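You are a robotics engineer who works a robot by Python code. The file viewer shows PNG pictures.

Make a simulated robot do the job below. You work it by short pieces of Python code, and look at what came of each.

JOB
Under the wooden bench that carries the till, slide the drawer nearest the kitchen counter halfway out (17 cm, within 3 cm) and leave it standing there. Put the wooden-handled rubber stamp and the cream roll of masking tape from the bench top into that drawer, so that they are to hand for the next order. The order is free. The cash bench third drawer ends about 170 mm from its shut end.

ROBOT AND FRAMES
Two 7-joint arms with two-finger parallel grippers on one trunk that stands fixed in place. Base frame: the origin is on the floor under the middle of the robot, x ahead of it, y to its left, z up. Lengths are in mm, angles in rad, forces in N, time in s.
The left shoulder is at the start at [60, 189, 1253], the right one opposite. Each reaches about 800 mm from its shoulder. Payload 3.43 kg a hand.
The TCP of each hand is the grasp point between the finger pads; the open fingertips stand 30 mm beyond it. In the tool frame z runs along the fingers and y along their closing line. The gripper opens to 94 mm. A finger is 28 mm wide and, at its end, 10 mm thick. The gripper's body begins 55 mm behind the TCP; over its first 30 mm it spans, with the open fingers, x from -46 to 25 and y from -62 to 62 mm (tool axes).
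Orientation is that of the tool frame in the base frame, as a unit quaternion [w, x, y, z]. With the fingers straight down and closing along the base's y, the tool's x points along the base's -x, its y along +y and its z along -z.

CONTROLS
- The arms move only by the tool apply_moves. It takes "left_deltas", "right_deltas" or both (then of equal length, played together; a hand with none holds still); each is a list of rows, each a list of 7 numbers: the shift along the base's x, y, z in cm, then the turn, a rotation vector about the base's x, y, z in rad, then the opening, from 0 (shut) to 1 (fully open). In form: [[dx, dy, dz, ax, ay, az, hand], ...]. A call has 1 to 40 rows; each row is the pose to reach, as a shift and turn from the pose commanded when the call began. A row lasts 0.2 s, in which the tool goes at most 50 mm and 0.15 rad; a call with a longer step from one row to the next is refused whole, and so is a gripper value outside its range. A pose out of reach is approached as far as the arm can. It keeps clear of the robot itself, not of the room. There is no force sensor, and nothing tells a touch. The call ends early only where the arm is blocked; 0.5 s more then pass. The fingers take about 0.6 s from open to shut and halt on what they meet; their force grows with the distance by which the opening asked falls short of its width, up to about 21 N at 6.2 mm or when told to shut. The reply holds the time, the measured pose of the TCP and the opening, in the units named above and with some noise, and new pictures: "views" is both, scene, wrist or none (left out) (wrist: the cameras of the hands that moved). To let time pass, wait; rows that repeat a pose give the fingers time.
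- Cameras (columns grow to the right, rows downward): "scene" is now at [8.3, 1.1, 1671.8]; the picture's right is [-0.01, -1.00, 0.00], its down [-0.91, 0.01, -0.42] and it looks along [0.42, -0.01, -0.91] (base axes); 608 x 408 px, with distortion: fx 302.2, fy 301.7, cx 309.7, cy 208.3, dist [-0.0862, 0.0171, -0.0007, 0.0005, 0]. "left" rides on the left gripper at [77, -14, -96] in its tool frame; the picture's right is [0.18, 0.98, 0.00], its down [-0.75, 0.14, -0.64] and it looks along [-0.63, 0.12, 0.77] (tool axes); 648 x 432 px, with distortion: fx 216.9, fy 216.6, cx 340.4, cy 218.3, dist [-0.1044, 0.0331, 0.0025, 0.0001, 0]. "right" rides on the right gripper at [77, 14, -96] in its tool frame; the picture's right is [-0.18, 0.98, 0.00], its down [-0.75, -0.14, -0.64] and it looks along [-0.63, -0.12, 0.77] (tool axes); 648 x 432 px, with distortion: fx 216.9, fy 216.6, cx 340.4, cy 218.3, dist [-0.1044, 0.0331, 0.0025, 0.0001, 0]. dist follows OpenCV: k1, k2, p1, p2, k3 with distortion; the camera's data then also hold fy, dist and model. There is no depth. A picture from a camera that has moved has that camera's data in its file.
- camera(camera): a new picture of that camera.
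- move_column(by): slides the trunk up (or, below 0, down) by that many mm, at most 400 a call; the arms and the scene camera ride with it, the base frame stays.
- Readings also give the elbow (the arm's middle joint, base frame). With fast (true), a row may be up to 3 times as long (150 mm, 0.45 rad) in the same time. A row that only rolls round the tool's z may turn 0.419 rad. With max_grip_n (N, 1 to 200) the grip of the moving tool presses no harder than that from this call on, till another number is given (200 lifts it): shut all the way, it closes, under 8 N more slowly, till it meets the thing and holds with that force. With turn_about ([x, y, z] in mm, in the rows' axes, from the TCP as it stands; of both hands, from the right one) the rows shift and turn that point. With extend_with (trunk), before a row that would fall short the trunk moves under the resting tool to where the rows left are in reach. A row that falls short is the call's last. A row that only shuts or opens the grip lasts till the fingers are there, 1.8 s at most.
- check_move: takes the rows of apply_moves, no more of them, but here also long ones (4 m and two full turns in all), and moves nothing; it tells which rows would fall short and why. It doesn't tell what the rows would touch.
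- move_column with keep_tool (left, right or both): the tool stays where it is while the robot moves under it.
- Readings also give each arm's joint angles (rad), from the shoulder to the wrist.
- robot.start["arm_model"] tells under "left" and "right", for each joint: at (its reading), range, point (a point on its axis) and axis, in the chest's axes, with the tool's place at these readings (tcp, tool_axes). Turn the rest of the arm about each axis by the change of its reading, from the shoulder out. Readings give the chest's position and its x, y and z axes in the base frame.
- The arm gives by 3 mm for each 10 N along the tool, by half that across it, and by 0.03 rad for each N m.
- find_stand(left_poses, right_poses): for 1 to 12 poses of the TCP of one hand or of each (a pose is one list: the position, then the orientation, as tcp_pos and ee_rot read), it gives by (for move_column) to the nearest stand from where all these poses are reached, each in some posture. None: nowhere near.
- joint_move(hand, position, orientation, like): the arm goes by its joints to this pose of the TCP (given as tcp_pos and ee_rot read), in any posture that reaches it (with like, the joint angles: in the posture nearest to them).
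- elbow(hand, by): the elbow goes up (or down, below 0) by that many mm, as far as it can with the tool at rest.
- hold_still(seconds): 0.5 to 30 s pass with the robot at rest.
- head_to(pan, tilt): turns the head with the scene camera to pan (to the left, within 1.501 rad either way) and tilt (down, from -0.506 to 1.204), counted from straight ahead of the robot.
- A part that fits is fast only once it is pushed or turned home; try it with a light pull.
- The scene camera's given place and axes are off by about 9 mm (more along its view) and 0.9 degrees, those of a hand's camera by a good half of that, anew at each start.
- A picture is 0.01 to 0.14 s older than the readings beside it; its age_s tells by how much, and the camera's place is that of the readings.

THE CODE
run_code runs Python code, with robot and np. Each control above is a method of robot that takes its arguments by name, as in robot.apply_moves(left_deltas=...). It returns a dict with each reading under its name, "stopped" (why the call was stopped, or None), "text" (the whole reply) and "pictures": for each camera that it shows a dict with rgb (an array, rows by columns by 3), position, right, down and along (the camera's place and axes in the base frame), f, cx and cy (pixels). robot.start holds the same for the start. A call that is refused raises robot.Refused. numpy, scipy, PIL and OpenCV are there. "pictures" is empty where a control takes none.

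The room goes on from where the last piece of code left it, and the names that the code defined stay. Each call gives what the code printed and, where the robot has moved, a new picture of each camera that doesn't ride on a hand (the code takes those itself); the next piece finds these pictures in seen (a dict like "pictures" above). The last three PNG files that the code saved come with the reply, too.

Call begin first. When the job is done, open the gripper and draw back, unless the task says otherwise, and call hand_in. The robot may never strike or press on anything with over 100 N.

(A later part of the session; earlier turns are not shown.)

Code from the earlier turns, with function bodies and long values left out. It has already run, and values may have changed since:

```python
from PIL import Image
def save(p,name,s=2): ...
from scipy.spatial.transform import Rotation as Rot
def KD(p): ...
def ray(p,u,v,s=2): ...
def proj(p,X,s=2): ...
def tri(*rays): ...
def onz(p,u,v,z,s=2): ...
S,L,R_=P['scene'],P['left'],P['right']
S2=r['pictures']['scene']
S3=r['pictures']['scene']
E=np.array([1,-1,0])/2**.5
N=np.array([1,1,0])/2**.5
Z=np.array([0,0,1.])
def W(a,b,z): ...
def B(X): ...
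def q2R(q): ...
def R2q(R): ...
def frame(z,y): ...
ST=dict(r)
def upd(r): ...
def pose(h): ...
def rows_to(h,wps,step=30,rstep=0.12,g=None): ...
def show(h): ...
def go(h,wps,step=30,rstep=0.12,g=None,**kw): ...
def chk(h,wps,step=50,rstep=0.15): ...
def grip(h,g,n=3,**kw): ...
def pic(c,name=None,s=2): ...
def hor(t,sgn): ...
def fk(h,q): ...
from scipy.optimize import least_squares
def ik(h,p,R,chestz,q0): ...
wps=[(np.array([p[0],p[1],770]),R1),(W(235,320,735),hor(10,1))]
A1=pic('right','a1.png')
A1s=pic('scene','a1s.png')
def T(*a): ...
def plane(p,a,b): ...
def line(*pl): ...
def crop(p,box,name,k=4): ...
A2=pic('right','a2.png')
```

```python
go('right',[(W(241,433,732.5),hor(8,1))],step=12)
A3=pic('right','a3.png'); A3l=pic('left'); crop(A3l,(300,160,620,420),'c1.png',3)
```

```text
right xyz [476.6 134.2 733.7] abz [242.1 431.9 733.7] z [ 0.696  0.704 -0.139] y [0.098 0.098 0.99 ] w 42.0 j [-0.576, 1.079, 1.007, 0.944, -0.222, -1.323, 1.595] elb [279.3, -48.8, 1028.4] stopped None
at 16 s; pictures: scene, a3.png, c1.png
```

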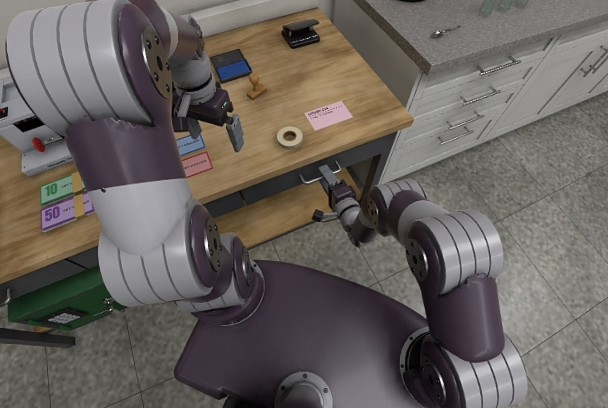

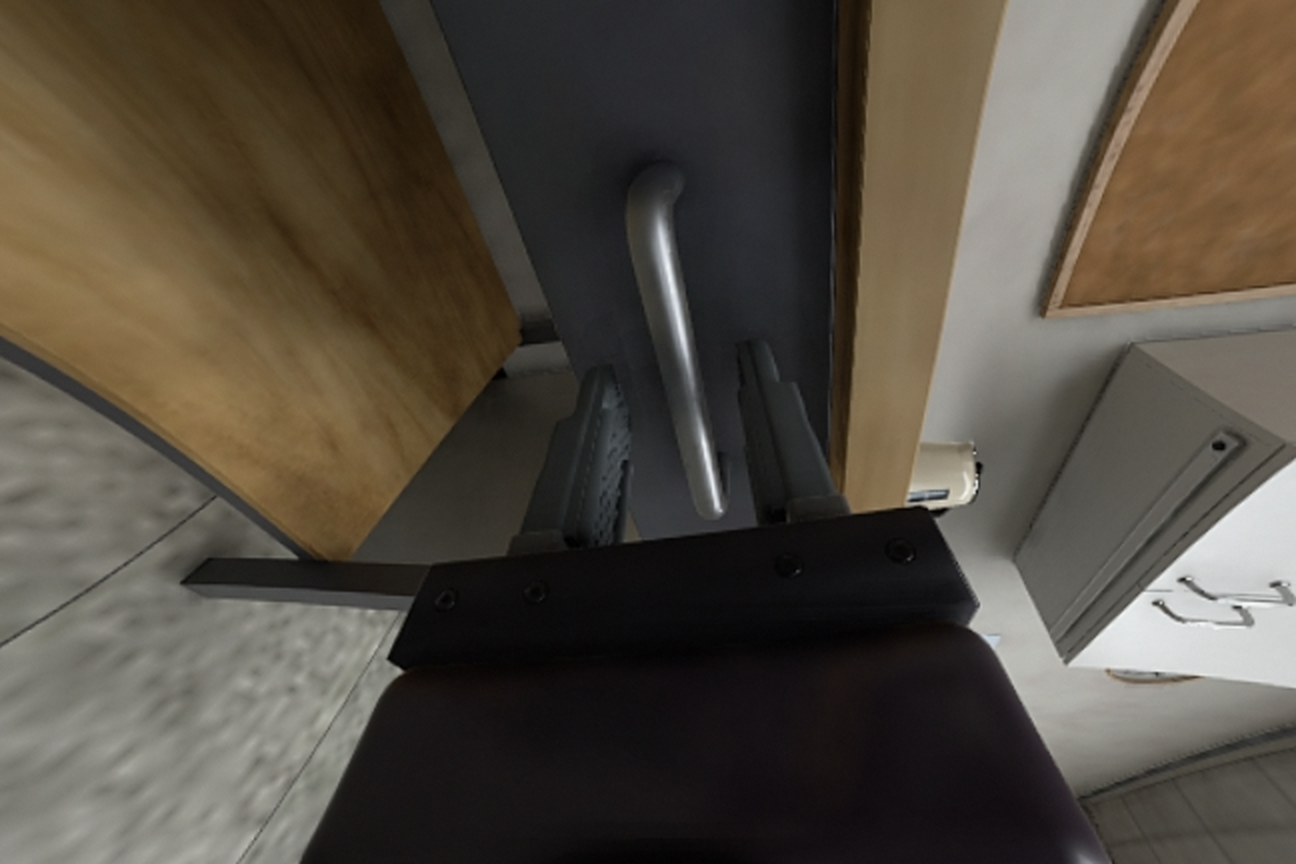

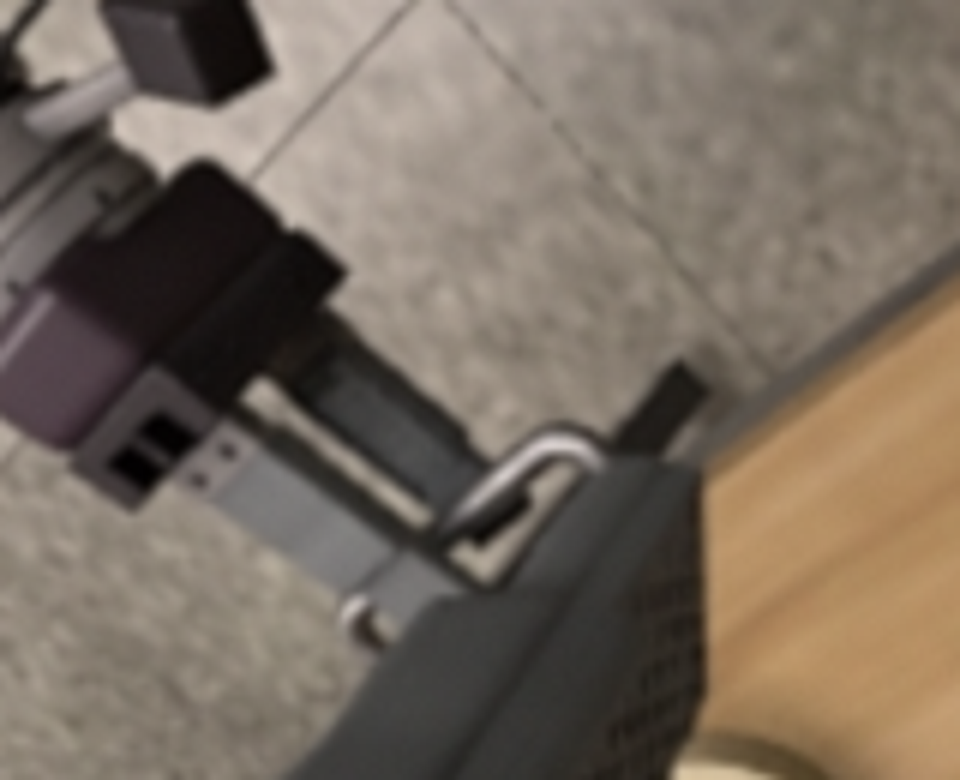

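```python
grip('right',0,4)
G0=pic('right','g0.png'); pG,RG=pose('right')
D=np.array([np.cos(np.radians(45.3)),np.sin(np.radians(45.3)),0])
go('right',[(pG-30*D,RG)],step=5)
G1=pic('right','g1.png')
```

```text
right xyz [477.7 136.  737.2] abz [241.6 434.  737.2] z [ 0.697  0.706 -0.126] y [0.086 0.091 0.992] w 11.9 j [-0.576, 1.079, 1.007, 0.941, -0.222, -1.332, 1.595] elb [276.0, -46.2, 1026.8] stopped None
right xyz [457.1 113.9 736.6] abz [242.7 403.8 736.6] z [ 0.696  0.707 -0.125] y [0.087 0.089 0.992] w 11.9 j [-0.559, 1.031, 1.077, 1.002, -0.236, -1.417, 1.576] elb [276.6, -54.6, 1034.7] stopped None
at 19 s; pictures: scene, g0.png, g1.png
```

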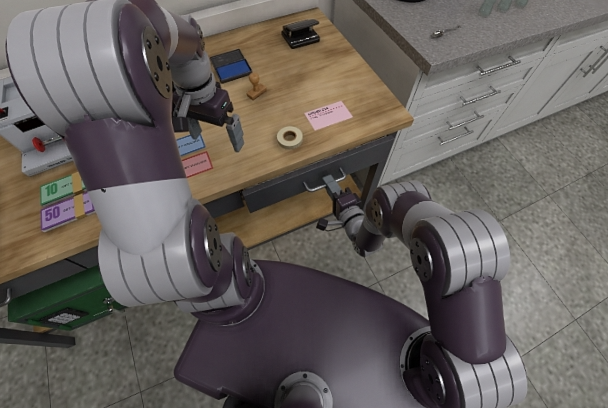

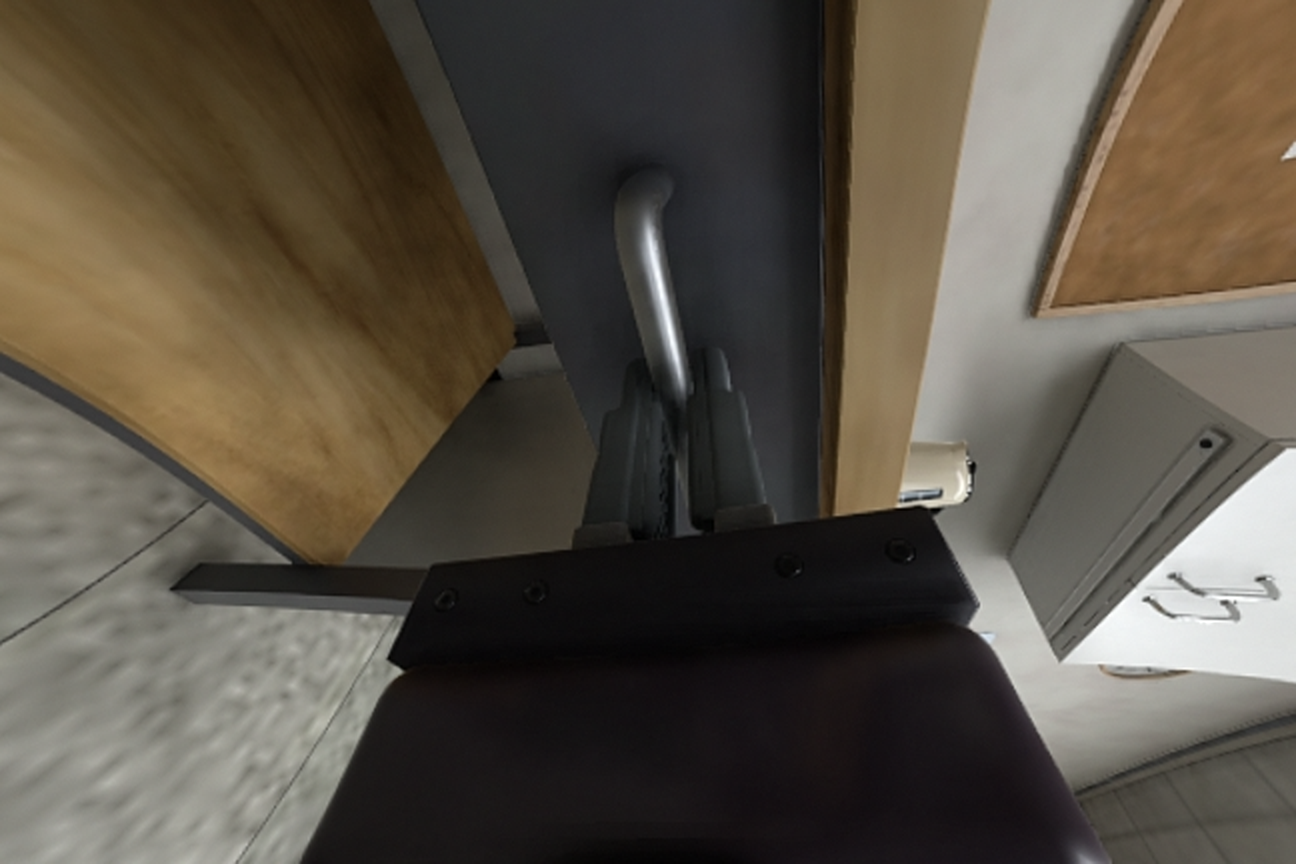

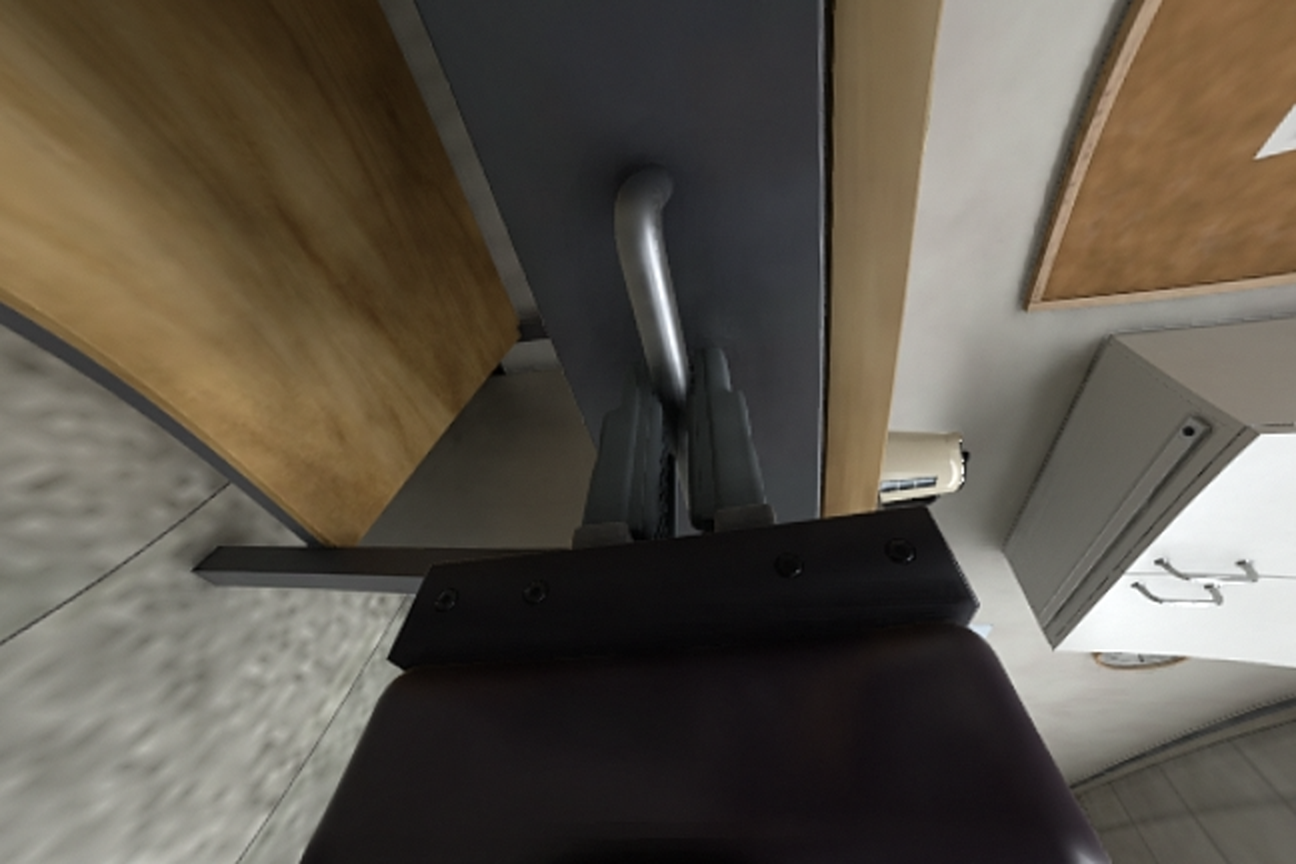

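```python
c=chk('right',[(pG-230*D,RG)],step=15)
if 'every row' in c['text']:
    go('right',[(pG-100*D+2*Z,RG)],step=9)
    go('right',[(pG-160*D,RG)],step=9)
    go('right',[(pG-170*D,RG)],step=4)
    print('pulled',(pG-pose('right')[0])@D)
    G2=pic('right','g2.png'); G2s=pic('scene','g2s.png')
```

```text
every row is in reach
right xyz [407.5  65.2 736.9] abz [242.  334.2 736.9] z [ 0.696  0.705 -0.133] y [0.091 0.097 0.991] w 12.0 j [-0.492, 0.935, 1.23, 1.136, -0.297, -1.592, 1.52] elb [270.1, -74.5, 1034.5] stopped None
right xyz [363.6  21.7 737. ] abz [241.8 272.4 737. ] z [ 0.698  0.705 -0.125] y [0.085 0.092 0.992] w 12.0 j [-0.394, 0.915, 1.346, 1.204, -0.398, -1.744, 1.443] elb [268.9, -102.0, 1029.5] stopped None
right xyz [358.1  15.1 736.7] abz [242.5 263.9 736.7] z [ 0.702  0.702 -0.124] y [0.086 0.09  0.992] w 11.9 j [-0.375, 0.913, 1.361, 1.213, -0.417, -1.763, 1.429] elb [270.3, -108.0, 1026.8] stopped None
pulled 170.06166284738103
at 23 s; pictures: scene, g2.png, g2s.png
```

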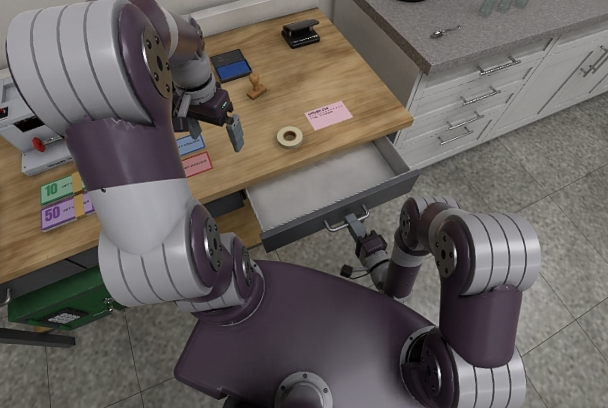

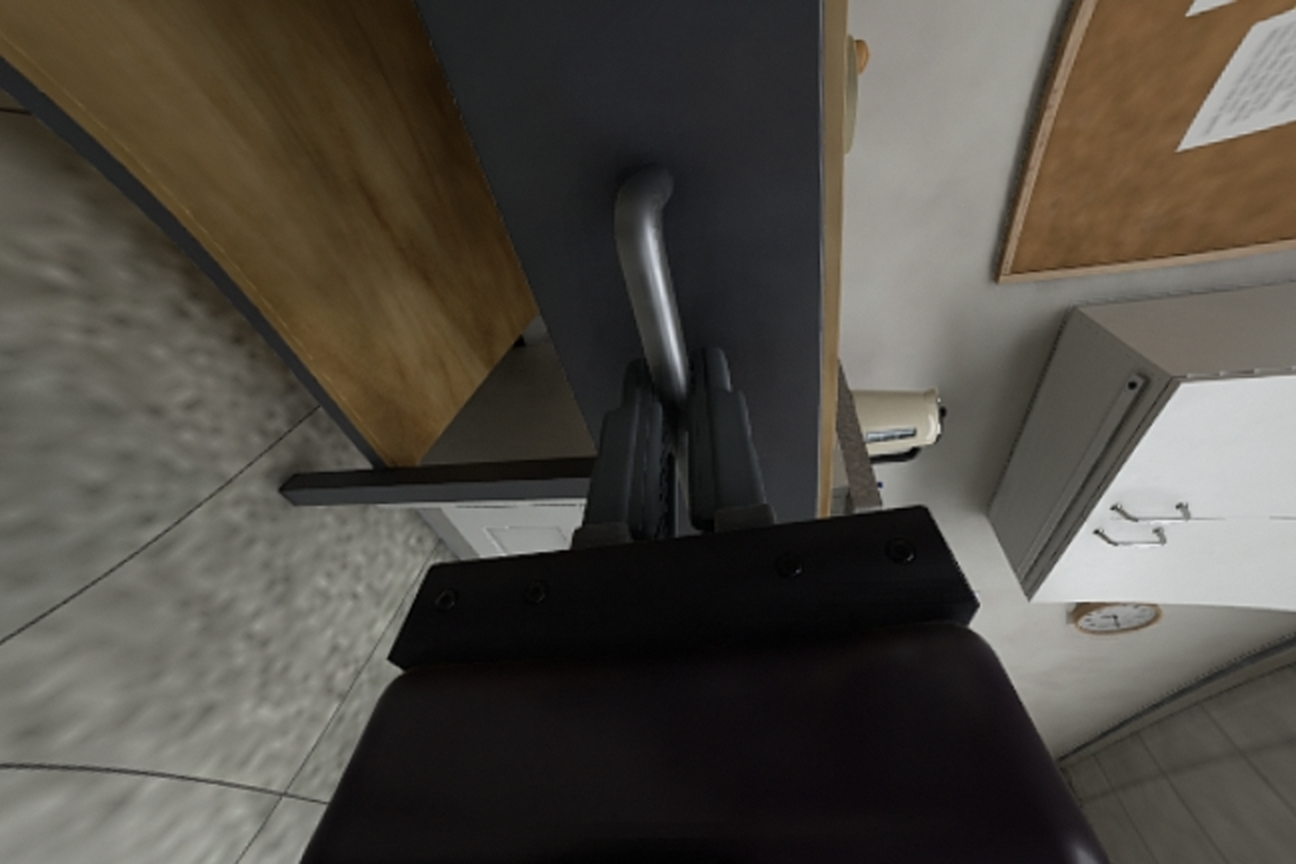

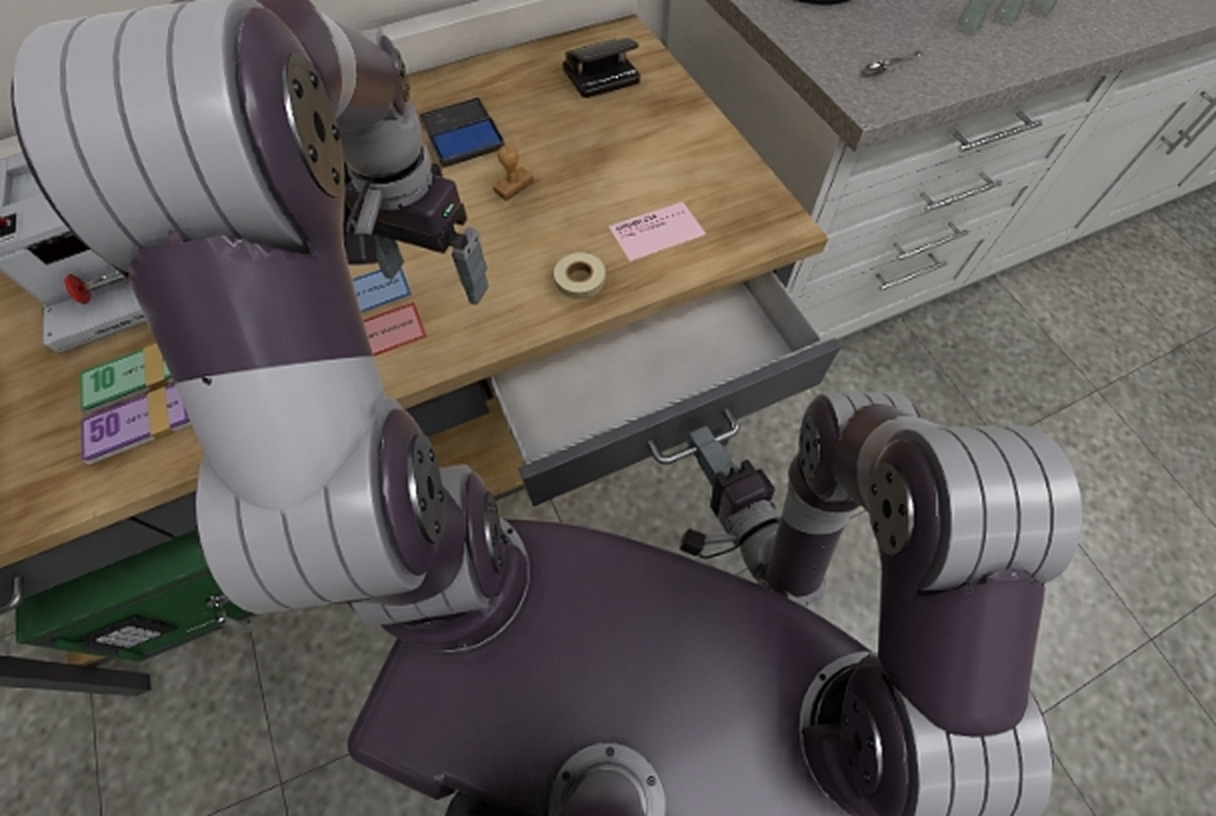

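```python
grip('right',0.5,3)
go('right',[(pG-228*D-1*Z,RG)],step=12)
upd(robot.hold_still(seconds=1.5))
G3=pic('right','g3.png'); G3s=pic('scene'); crop(G3s,(460,220,900,560),'c1.png',3)
print(proj(G3,[W(185,447-170,732),W(297,445-170,732)]))
```

```text
right xyz [356.9  14.7 735.8] abz [242.  262.8 735.8] z [ 0.7    0.702 -0.127] y [0.088 0.092 0.992] w 46.6 j [-0.372, 0.915, 1.365, 1.213, -0.421, -1.766, 1.426] elb [267.8, -111.0, 1029.0] stopped None
right xyz [317.8 -27.5 736.4] abz [244.2 205.3 736.4] z [ 0.694  0.709 -0.129] y [0.088 0.093 0.992] w 46.6 j [-0.147, 0.918, 1.463, 1.246, -0.668, -1.829, 1.272] elb [268.0, -156.7, 1018.3] stopped None
[[665.77544715 167.35364931]
 [711.59159736 424.43689638]]
at 28 s; pictures: scene, g3.png, c1.png
```

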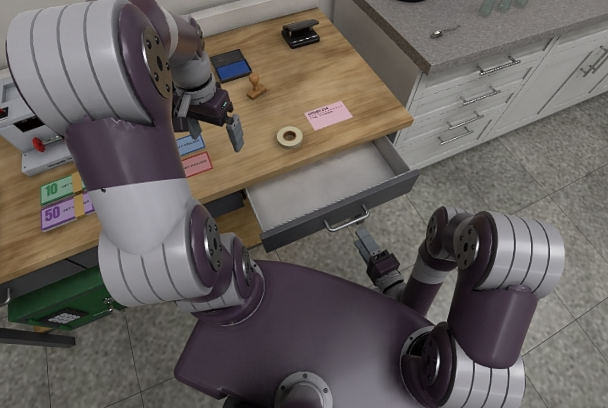

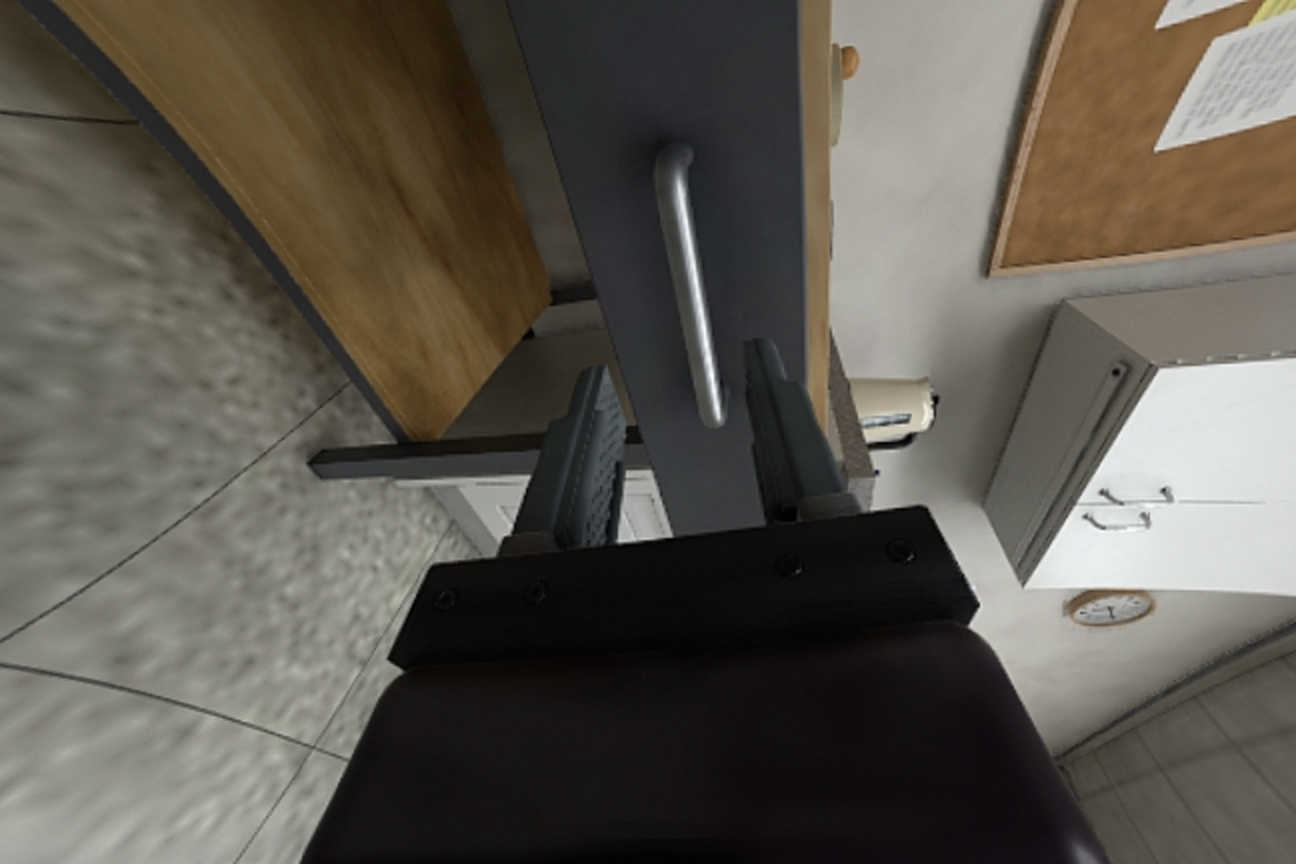

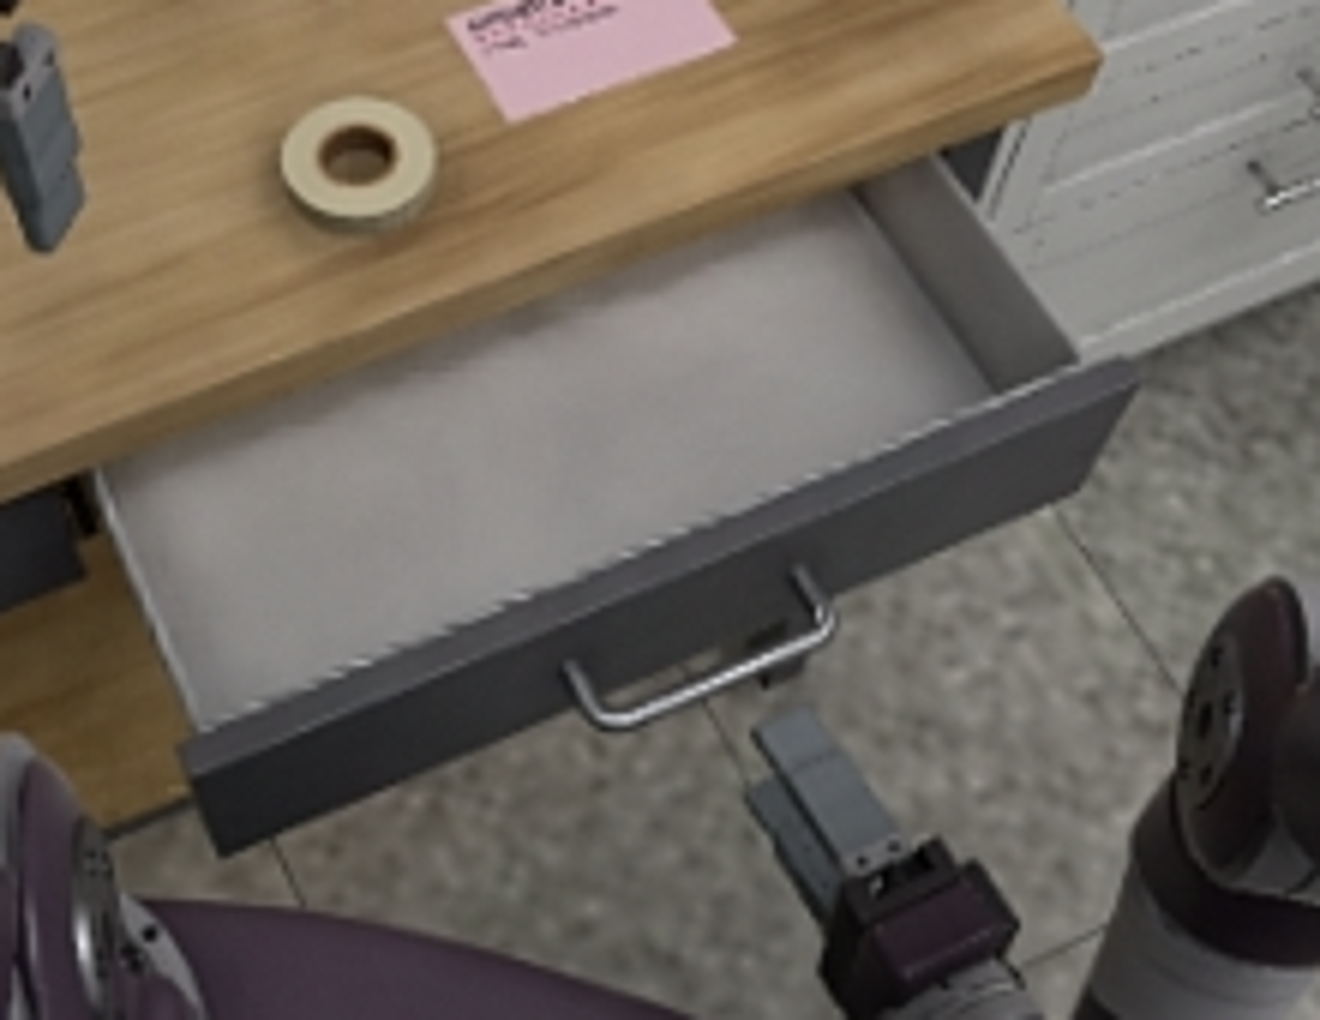

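```python
RD=frame(-Z,-E)
ps=[[*map(float,x),*R2q(RD)] for x in (W(180,548,845),W(157,780,870),W(157,780,950),W(150,385,725),W(300,385,740),W(150,385,950))]
print(robot.find_stand(left_poses=ps)['text'])
for cz in (1057,1100,1150,1200):
    for x in ps: print(cz,B(x[:3]),ik('left',np.array(x[:3]),RD,cz,np.array(ST['left_joint angles'])))
```

```text
by: None
1057 [180. 548. 845.] (array([0.16, 0.61, 0.54, 1.23, 0.  , 0.76, 0.63]), np.float64(0.0))
1057 [157. 780. 870.] (array([ 0.4 ,  1.35, -0.22,  0.81,  0.  ,  0.96,  0.39]), np.float64(55.5))
1057 [157. 780. 950.] (array([ 0.4 ,  1.17, -0.22,  0.93,  0.  ,  0.96,  0.39]), np.float64(68.0))
1057 [150. 385. 725.] (array([-0.07,  0.46,  0.98,  1.51,  0.01,  0.2 ,  0.85]), np.float64(0.0))
1057 [300. 385. 740.] (array([-0.29,  0.79,  0.62,  1.18,  0.  ,  0.54,  1.08]), np.float64(0.0))
1057 [150. 385. 950.] (array([-0.07, -0.07,  0.68,  1.77,  0.  ,  0.76,  0.85]), np.float64(0.0))
1100 [180. 548. 845.] (array([0.16, 0.7 , 0.57, 1.2 , 0.  , 0.68, 0.63]), np.float64(0.0))
1100 [157. 780. 870.] (array([ 0.4 ,  1.45, -0.22,  0.73,  0.  ,  0.96,  0.39]), np.float64(51.6))
1100 [157. 780. 950.] (array([ 0.4 ,  1.26, -0.22,  0.87,  0.  ,  0.96,  0.39]), np.float64(60.5))
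1100 [150. 385. 725.] (array([-0.07,  0.62,  0.97,  1.42,  0.01,  0.13,  0.85]), np.float64(0.0))
1100 [300. 385. 740.] (array([-0.29,  0.92,  0.61,  1.12,  0.  ,  0.49,  1.08]), np.float64(0.0))
1100 [150. 385. 950.] (array([-0.07, -0.01,  0.76,  1.76,  0.  ,  0.63,  0.85]), np.float64(0.0))
1150 [180. 548. 845.] (array([0.16, 0.82, 0.57, 1.14, 0.  , 0.61, 0.63]), np.float64(0.0))
1150 [157. 780. 870.] (array([ 0.4 ,  1.58, -0.22,  0.61,  0.  ,  0.96,  0.39]), np.float64(50.1))
1150 [157. 780. 950.] (array([ 0.4 ,  1.38, -0.22,  0.79,  0.  ,  0.96,  0.39]), np.float64(54.1))
1150 [150. 385. 725.] (array([-0.07,  0.94,  0.69,  1.51,  0.69,  0.  ,  0.17]), np.float64(0.0))
1150 [300. 385. 740.] (array([-0.29,  1.1 ,  0.57,  1.03,  0.  ,  0.45,  1.08]), np.float64(0.0))
1150 [150. 385. 950.] (array([-0.07,  0.09,  0.84,  1.72,  0.  ,  0.49,  0.85]), np.float64(0.0))
1200 [180. 548. 845.] (array([0.16, 0.97, 0.56, 1.07, 0.  , 0.55, 0.63]), np.float64(0.0))
1200 [157. 780. 870.] (array([ 0.4 ,  1.72, -0.22,  0.48,  0.  ,  0.96,  0.39]), np.float64(52.6))
1200 [157. 780. 950.] (array([ 0.4 ,  1.5 , -0.22,  0.68,  0.  ,  0.96,  0.39]), np.float64(50.5))
1200 [150. 385. 725.] (array([-0.07,  1.09,  0.75,  1.31,  0.69,  0.  ,  0.17]), np.float64(0.0))
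1200 [300. 385. 740.] (array([-0.29,  1.29,  0.5 ,  0.92,  0.  ,  0.43,  1.08]), np.float64(0.0))
1200 [150. 385. 950.] (array([-0.07,  0.2 ,  0.91,  1.66,  0.  ,  0.37,  0.85]), np.float64(0.0))
at 28 s; pictures: scene
```

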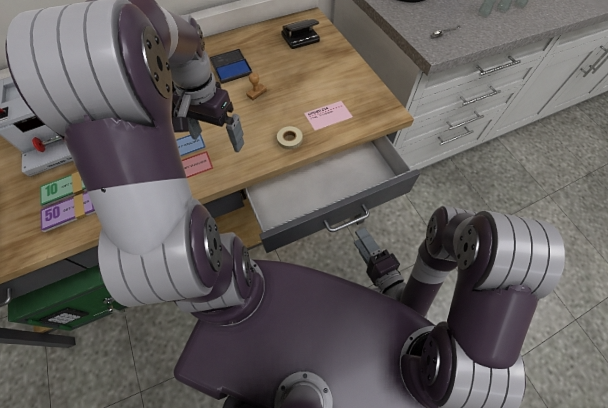

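```python
go('left',[(W(230,420,960),RD)])
B1=pic('left','b1.png')
go('left',[(W(180,548,930),RD)])
B2=pic('left','b2.png')
```

```text
left xyz [462.  134.8 960.3] abz [231.4 422.  960.3] z [-0.002 -0.001 -1.   ] y [-0.704  0.71   0.001] w 94.2 j [-0.136, 0.234, 0.55, 1.48, 0.0, 0.88, 0.92] elb [231.8, 165.0, 1310.8] stopped None
left xyz [510.5 260.7 931. ] abz [176.6 545.3 931. ] z [ 0.001  0.003 -1.   ] y [-0.711  0.704  0.001] w 94.2 j [0.157, 0.457, 0.494, 1.279, -0.002, 0.909, 0.632] elb [276.1, 223.5, 1277.2] stopped None
at 32 s; pictures: scene, b1.png, b2.png
```

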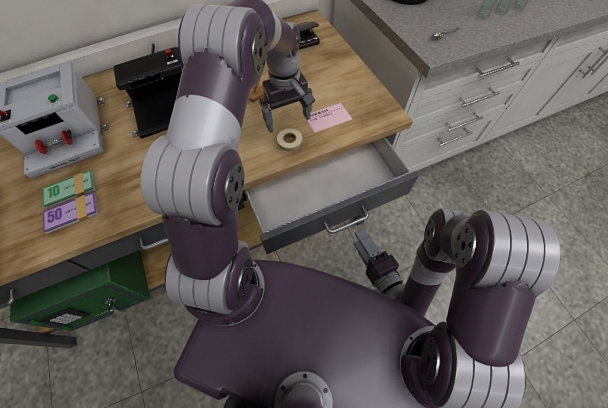

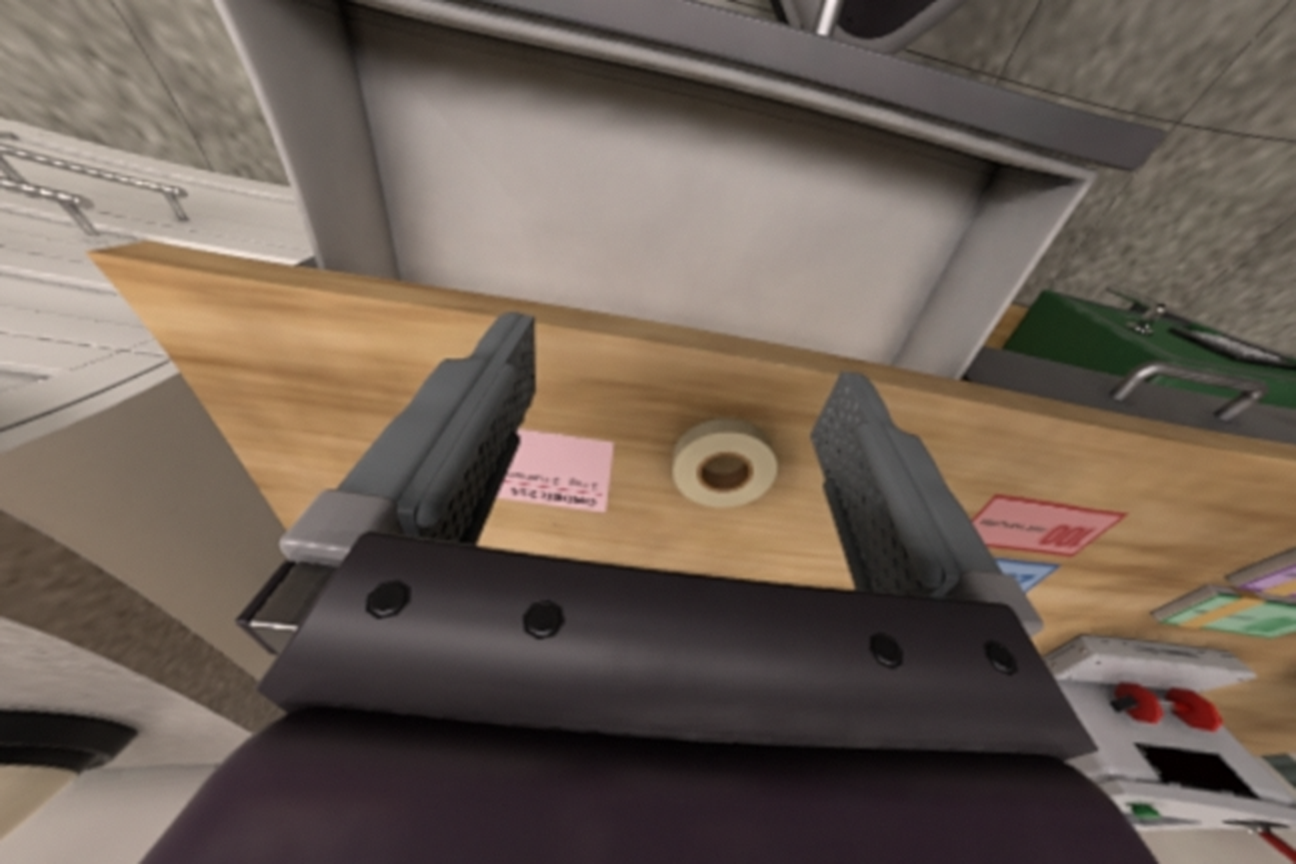

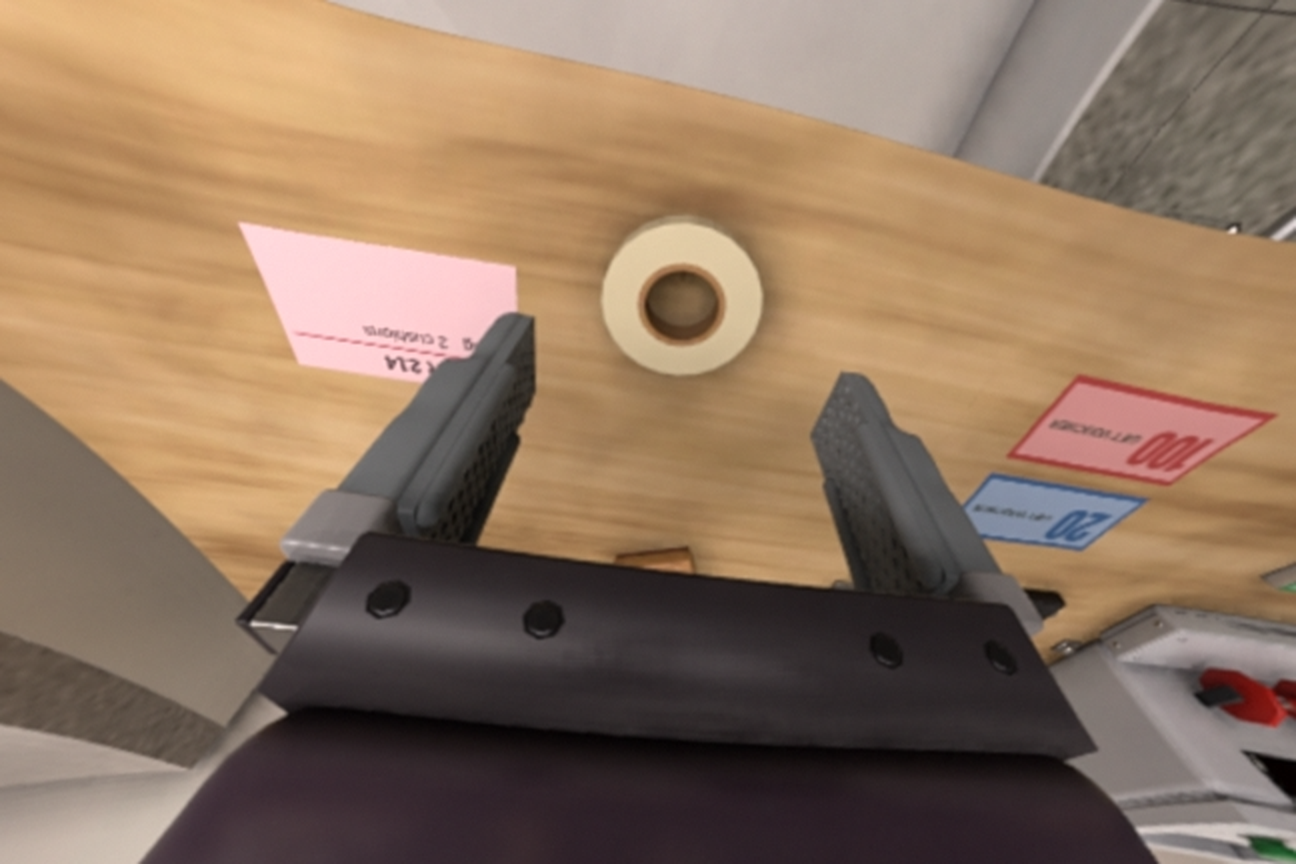

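```python
print('tape c',T(ray(B1,725,470),ray(B2,682,303)),T(ray(B1,725,470),ray(B2,682,303),ray(L,541,446)))
print('pink',T(ray(B1,613,441),ray(B2,516,267)))
print('100 a',T(ray(B1,996,495),ray(B2,1079,376),ray(L,791,290)))
print('100 b',T(ray(B1,1126,513),ray(B2,1276,415),ray(L,1002,169)))
print('100 c',T(ray(B1,1073,556),ray(B2,1170,485),ray(L,1018,262)))
for z in (832,838): print(z,[B(onz(B2,u,v,z)) for u,v in [(602,298),(763,300),(682,376),(683,222)]])
print('floor/left wall line',)
def line2(*pl):
    Nn=np.array([x[0] for x in pl]);c=np.array([x[1] for x in pl])
    return B(np.linalg.lstsq(np.vstack([Nn,N]),np.r_[c,420],rcond=None)[0])
print(line2(plane(B1,(990,185),(893,360)),plane(B2,(1030,5),(955,155))))
print('right floor line',line2(plane(B1,(352,30),(400,275)),plane(G3s,(460+850/3,220+192/3),(460+992/3,220+388/3))))
print('left wall top',line2(plane(B1,(1090,180),(960,376)),plane(B2,(1160,3),(1037,178))))
print('front top left corner',T(ray(B1,1166,131),ray(G3s,460+196/3,220+776/3)),T(ray(B1,1134,171),ray(G3s,460+178/3,220+750/3)))
for z in (690,700,710): print(z,B(onz(B1,998,168,z)),B(onz(B1,350,18,z)))
print('edge',[B(onz(B1,u,v,814)) for u,v in [(90,253),(600,332),(1200,445)]],[B(onz(B2,u,v,814)) for u,v in [(330,2),(700,88),(1200,232)]])
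```

```text
tape c (array([178. , 542.1, 846.5]), [0.3, 0.3]) (array([176.5, 545.6, 840. ]), [2.1, 1.1, 1.5])
pink (array([255.5, 545.6, 828.4]), [0.4, 0.4])
100 a (array([-54.4, 545.7, 828.7]), [1.6, 1.4, 0.5])
100 b (array([-192.5,  546. ,  829.3]), [1.2, 1.1, 0.4])
100 c (array([-191.4,  609.3,  830.5]), [1.3, 1.2, 0.4])
832 [array([214. , 552.3, 832. ]), array([139.5, 539.2, 832. ]), array([169.1, 587.8, 832. ]), array([183.1, 512. , 832. ])]
838 [array([213.4, 549.7, 838. ]), array([141.1, 537. , 838. ]), array([169.8, 584.1, 838. ]), array([183.3, 510.7, 838. ])]
floor/left wall line
[ 15.2 420.  713.3]
right floor line [ 3437.3   420.  -4373.9]
left wall top [  8.9 420.  788.7]
front top left corner (array([ -6.1, 310. , 794. ]), [0.0, 0.0]) (array([ -9.1, 326.1, 790.5]), [0.8, 0.8])
690 [ -0.7 339.  690. ] [459.9 341.  690. ]
700 [  5.9 339.1 700. ] [454. 341. 700.]
710 [ 12.7 339.3 710. ] [448.2 341.2 710. ]
edge [array([559.8, 470.6, 814. ]), array([271.9, 471.9, 814. ]), array([-206.5,  476.7,  814. ])] [array([323.2, 463.4, 814. ]), array([185.3, 463.8, 814. ]), array([-64.5, 467.8, 814. ])]
at 32 s; pictures: none, as the robot has not moved
```

```python
def lean(t,az,flip=1):
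    t=np.radians(t);az=np.radians(az);h=np.array([np.cos(az),np.sin(az),0])
    return frame(h*np.sin(t)-Z*np.cos(t),flip*np.cross(Z,h))
go('left',[(W(150,520,930),lean(40,35))])
B3=pic('left','b3.png')
go('left',[(W(150,720,950),lean(30,25))])
B4=pic('left','b4.png')
```

```text
left xyz [474.7 260.5 930.8] abz [151.5 519.9 930.8] z [ 0.526  0.365 -0.768] y [-0.569  0.822  0.001] w 94.2 j [-0.012, -0.283, 1.271, 1.466, -1.353, 0.393, 1.834] elb [168.3, 188.1, 1275.5] stopped None
left xyz [614.6 403.  949.8] abz [149.6 719.6 949.8] z [ 0.453  0.212 -0.866] y [-0.424  0.906 -0.001] w 94.2 j [0.354, 0.78, 0.061, 1.375, -0.11, 0.401, 0.175] elb [295.7, 276.8, 1264.3] stopped None
at 35 s; pictures: scene, b3.png, b4.png
```

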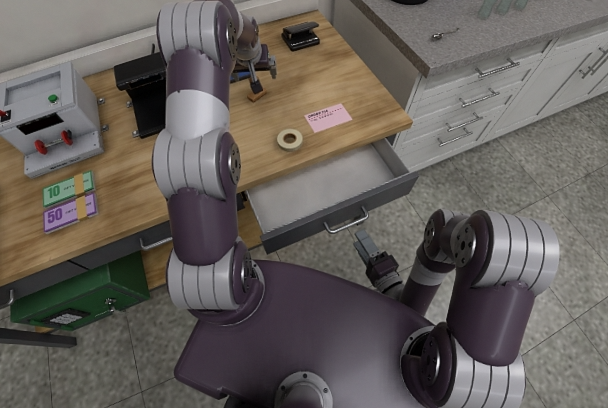

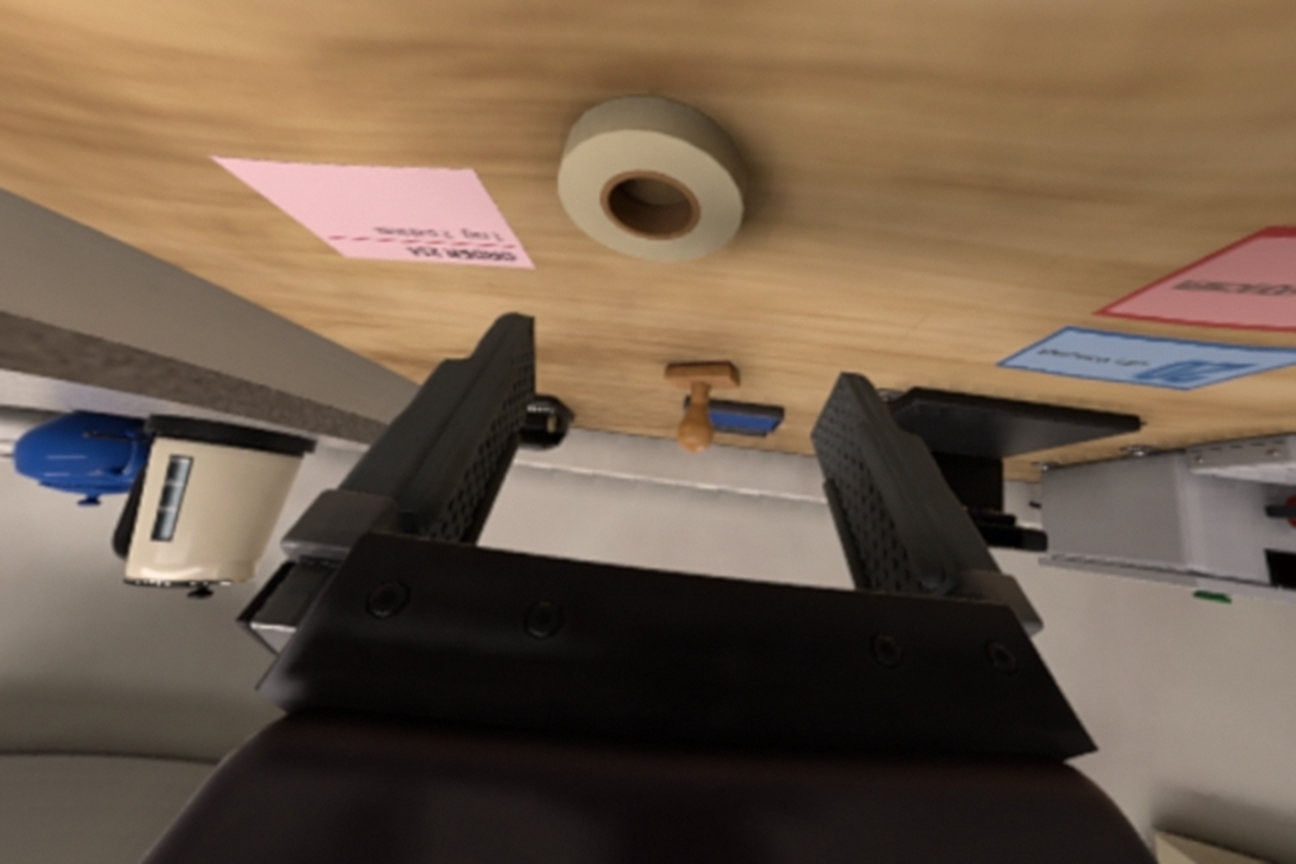

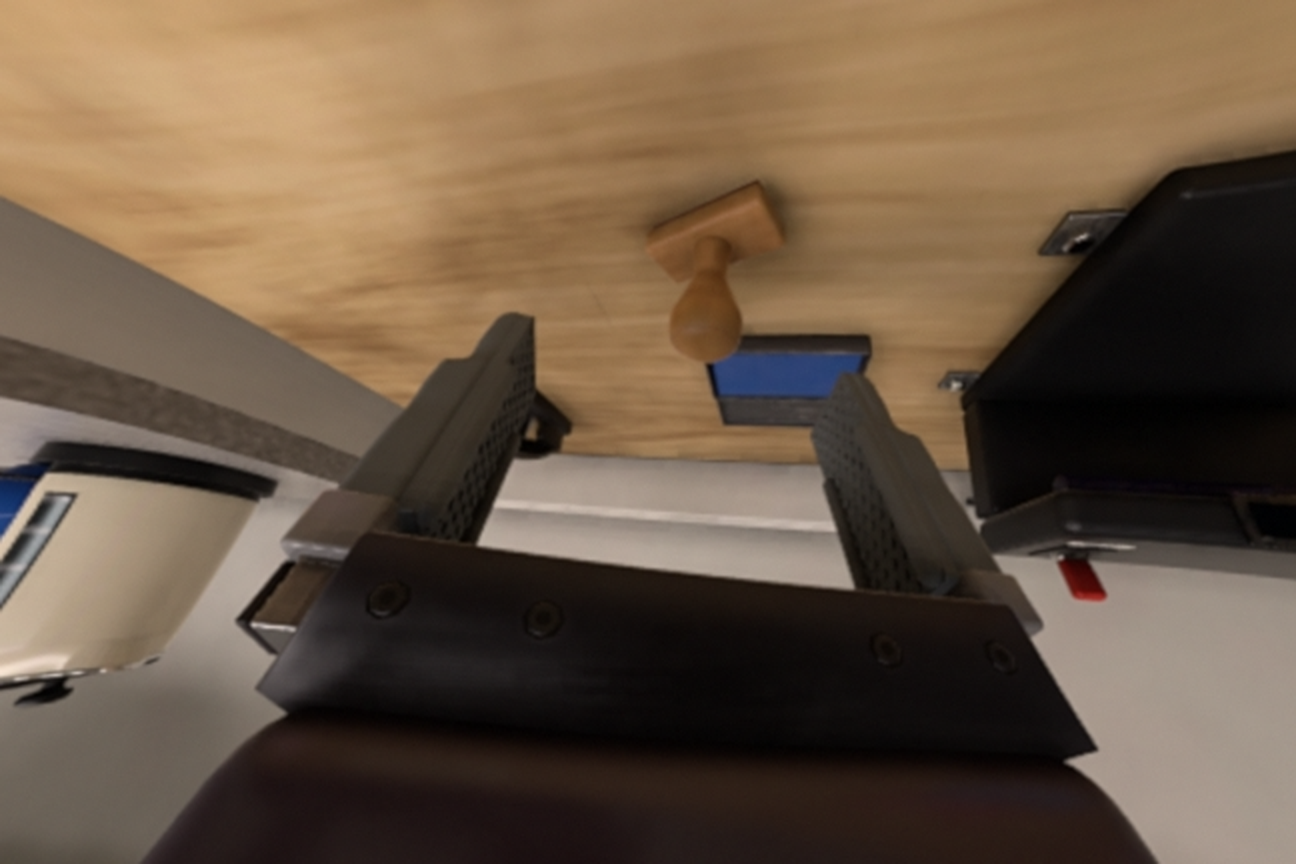

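```python
PICS=dict(L=(L,'l'),B1=(B1,'l'),B2=(B2,'l'),B3=(B3,'l'),B4=(B4,'l'),R=(R_,'r'),A1=(A1,'r'),A2=(A2,'r'),A3=(A3,'r'),S=(S,'s'),S2=(S2,'s'),S3=(S3,'s'),As=(A1s,'s'))
OBS=dict(
 pNL=dict(B1=(613,441),B2=(516,267),B3=(472,169),As=(629.7,260.7),S=(490,331),S2=(797,504),S3=(571,504)),
 pNR=dict(B2=(239,222),B3=(210,156),As=(705.4,233.7),R=(805,455),S2=(871,504)),
 pFL=dict(B1=(606,512),B3=(535,269),L=(546,519),R=(942,408),As=(607.7,226.4),S=(462,307),S2=(792,467),S3=(550,473)),
 pFR=dict(B2=(300,364),B3=(345,257),As=(682.4,201.4),S=(517,265),S2=(862,467),S3=(609,445)),
 pa=dict(B1=(996,495),B2=(1079,376),L=(791,290),B3=(1268,227),As=(426,336)),
 pb=dict(B1=(1126,513),B2=(1276,415),L=(1002,169)),
 pc=dict(B1=(1073,556),B2=(1170,485),L=(1018,262)),
 pd=dict(B2=(1008,457),L=(828,359),B3=(1094,313),As=(414,303)),
 pe=dict(B2=(990,474),B3=(1066,326)),
 pf=dict(B2=(1149,499),L=(1023,282),B1=(1059,565)),
 pg=dict(B2=(1084,549),L=(1032,352),B3=(1195,390)),
 pcorner=dict(B1=(90,253),L=(277,530),R=(660,508),As=(826,240)),
 tape=dict(B1=(725,470),B2=(682,303),B3=(650,204),L=(541,446),R=(979,314),As=(579,272),S=(451,356)),
 knob=dict(B3=(696,434),B4=(706,325),R=(1153,445),As=(508,156)),
 footL=dict(A1=(712,152),R=(880,229),A2=(680,164),A3=(661,183),As=(601,348)),
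 footR=dict(A1=(737,350),R=(794,321),As=(672,321)),
)
def corr(p,x):
    R=np.array([p['right'],p['down'],p['along']]).T
    q=dict(p); q['position']=p['position']+R@x[:3]
    R2=R@Rot.from_rotvec(x[3:6]).as_matrix(); q['right'],q['down'],q['along']=R2.T
    return q
def BA():
    names=list(OBS); pn=list(PICS)
    X0=np.array([tri(*[ray(PICS[k][0],*uv) for k,uv in OBS[n].items()])[0] for n in names])
    def unp(x): return dict(l=x[:6],r=x[6:12],s=x[12:18]),x[18],x[19:19+6*len(pn)].reshape(-1,6),x[19+6*len(pn):].reshape(-1,3)
    def f(x):
        C,zt,PP,X=unp(x); res=[]
        cams={k:corr(PICS[k][0],C[PICS[k][1]]+PP[i]) for i,k in enumerate(pn)}
        for n,Xi in zip(names,X):
            for k,uv in OBS[n].items(): res+=list((proj(cams[k],Xi)[0]-uv)/1.2)
            if n[0]=='p': res.append((Xi[2]-zt)/0.7)
        for k,sg in (('l',1),('r',1),('s',1.7)): res+=list(C[k][:3]/(3.5*sg))+list(C[k][3:]/(0.006*sg))
        res+=list((PP[:,:3]/0.8).ravel())+list((PP[:,3:]/0.002).ravel())
        return np.array(res)
    x0=np.r_[np.zeros(18),820,np.zeros(6*len(pn)),X0.ravel()]
    s=least_squares(f,x0,loss='soft_l1',x_scale='jac')
    C,zt,PP,X=unp(s.x); cov=np.linalg.inv(s.jac.T@s.jac)
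    print('rms',np.sqrt(np.mean(s.fun**2)),'top',zt,'+-',cov[18,18]**.5)
    for k in C: print(k,C[k][:3].round(1),C[k][3:].round(4))
    for n,Xi in zip(names,X): print(n,B(Xi))
    return C,zt,dict(zip(names,X))
C,ZT,PT=BA()
cl=lambda p:corr(p,C['l']); cr=lambda p:corr(p,C['r']); cs=lambda p:corr(p,C['s'])
```

```text
rms 0.5594322889796443 top 820.2217349480566 +- 1.7607949272685932
l [-0.6 -3.3  7.6] [ 0.0014 -0.0029 -0.0088]
r [ 3.2 -3.1 -8.7] [-0.0056 -0.0023  0.0025]
s [  7.    1.9 -13.3] [ 0.0038  0.0014 -0.0011]
pNL [256.5 548.5 820.2]
pNR [382.5 548.7 820.2]
pFL [256.5 623.7 820.6]
pFR [382.7 623.5 820.2]
pa [-51.  545.5 820.2]
pb [-188.9  545.2  819.9]
pc [-188.6  608.5  820.4]
pd [-51. 609. 820.]
pe [-49.2 625.3 820.1]
pf [-189.3  625.2  819.9]
pg [-188.2  686.   820.8]
pcorner [544.6 467.8 820.1]
tape [178.  546.3 835.1]
knob [155.7 764.5 879.9]
footL [179.3 477.1 735.7]
footR [296.6 475.9 734.8]
at 35 s; pictures: none, as the robot has not moved
```

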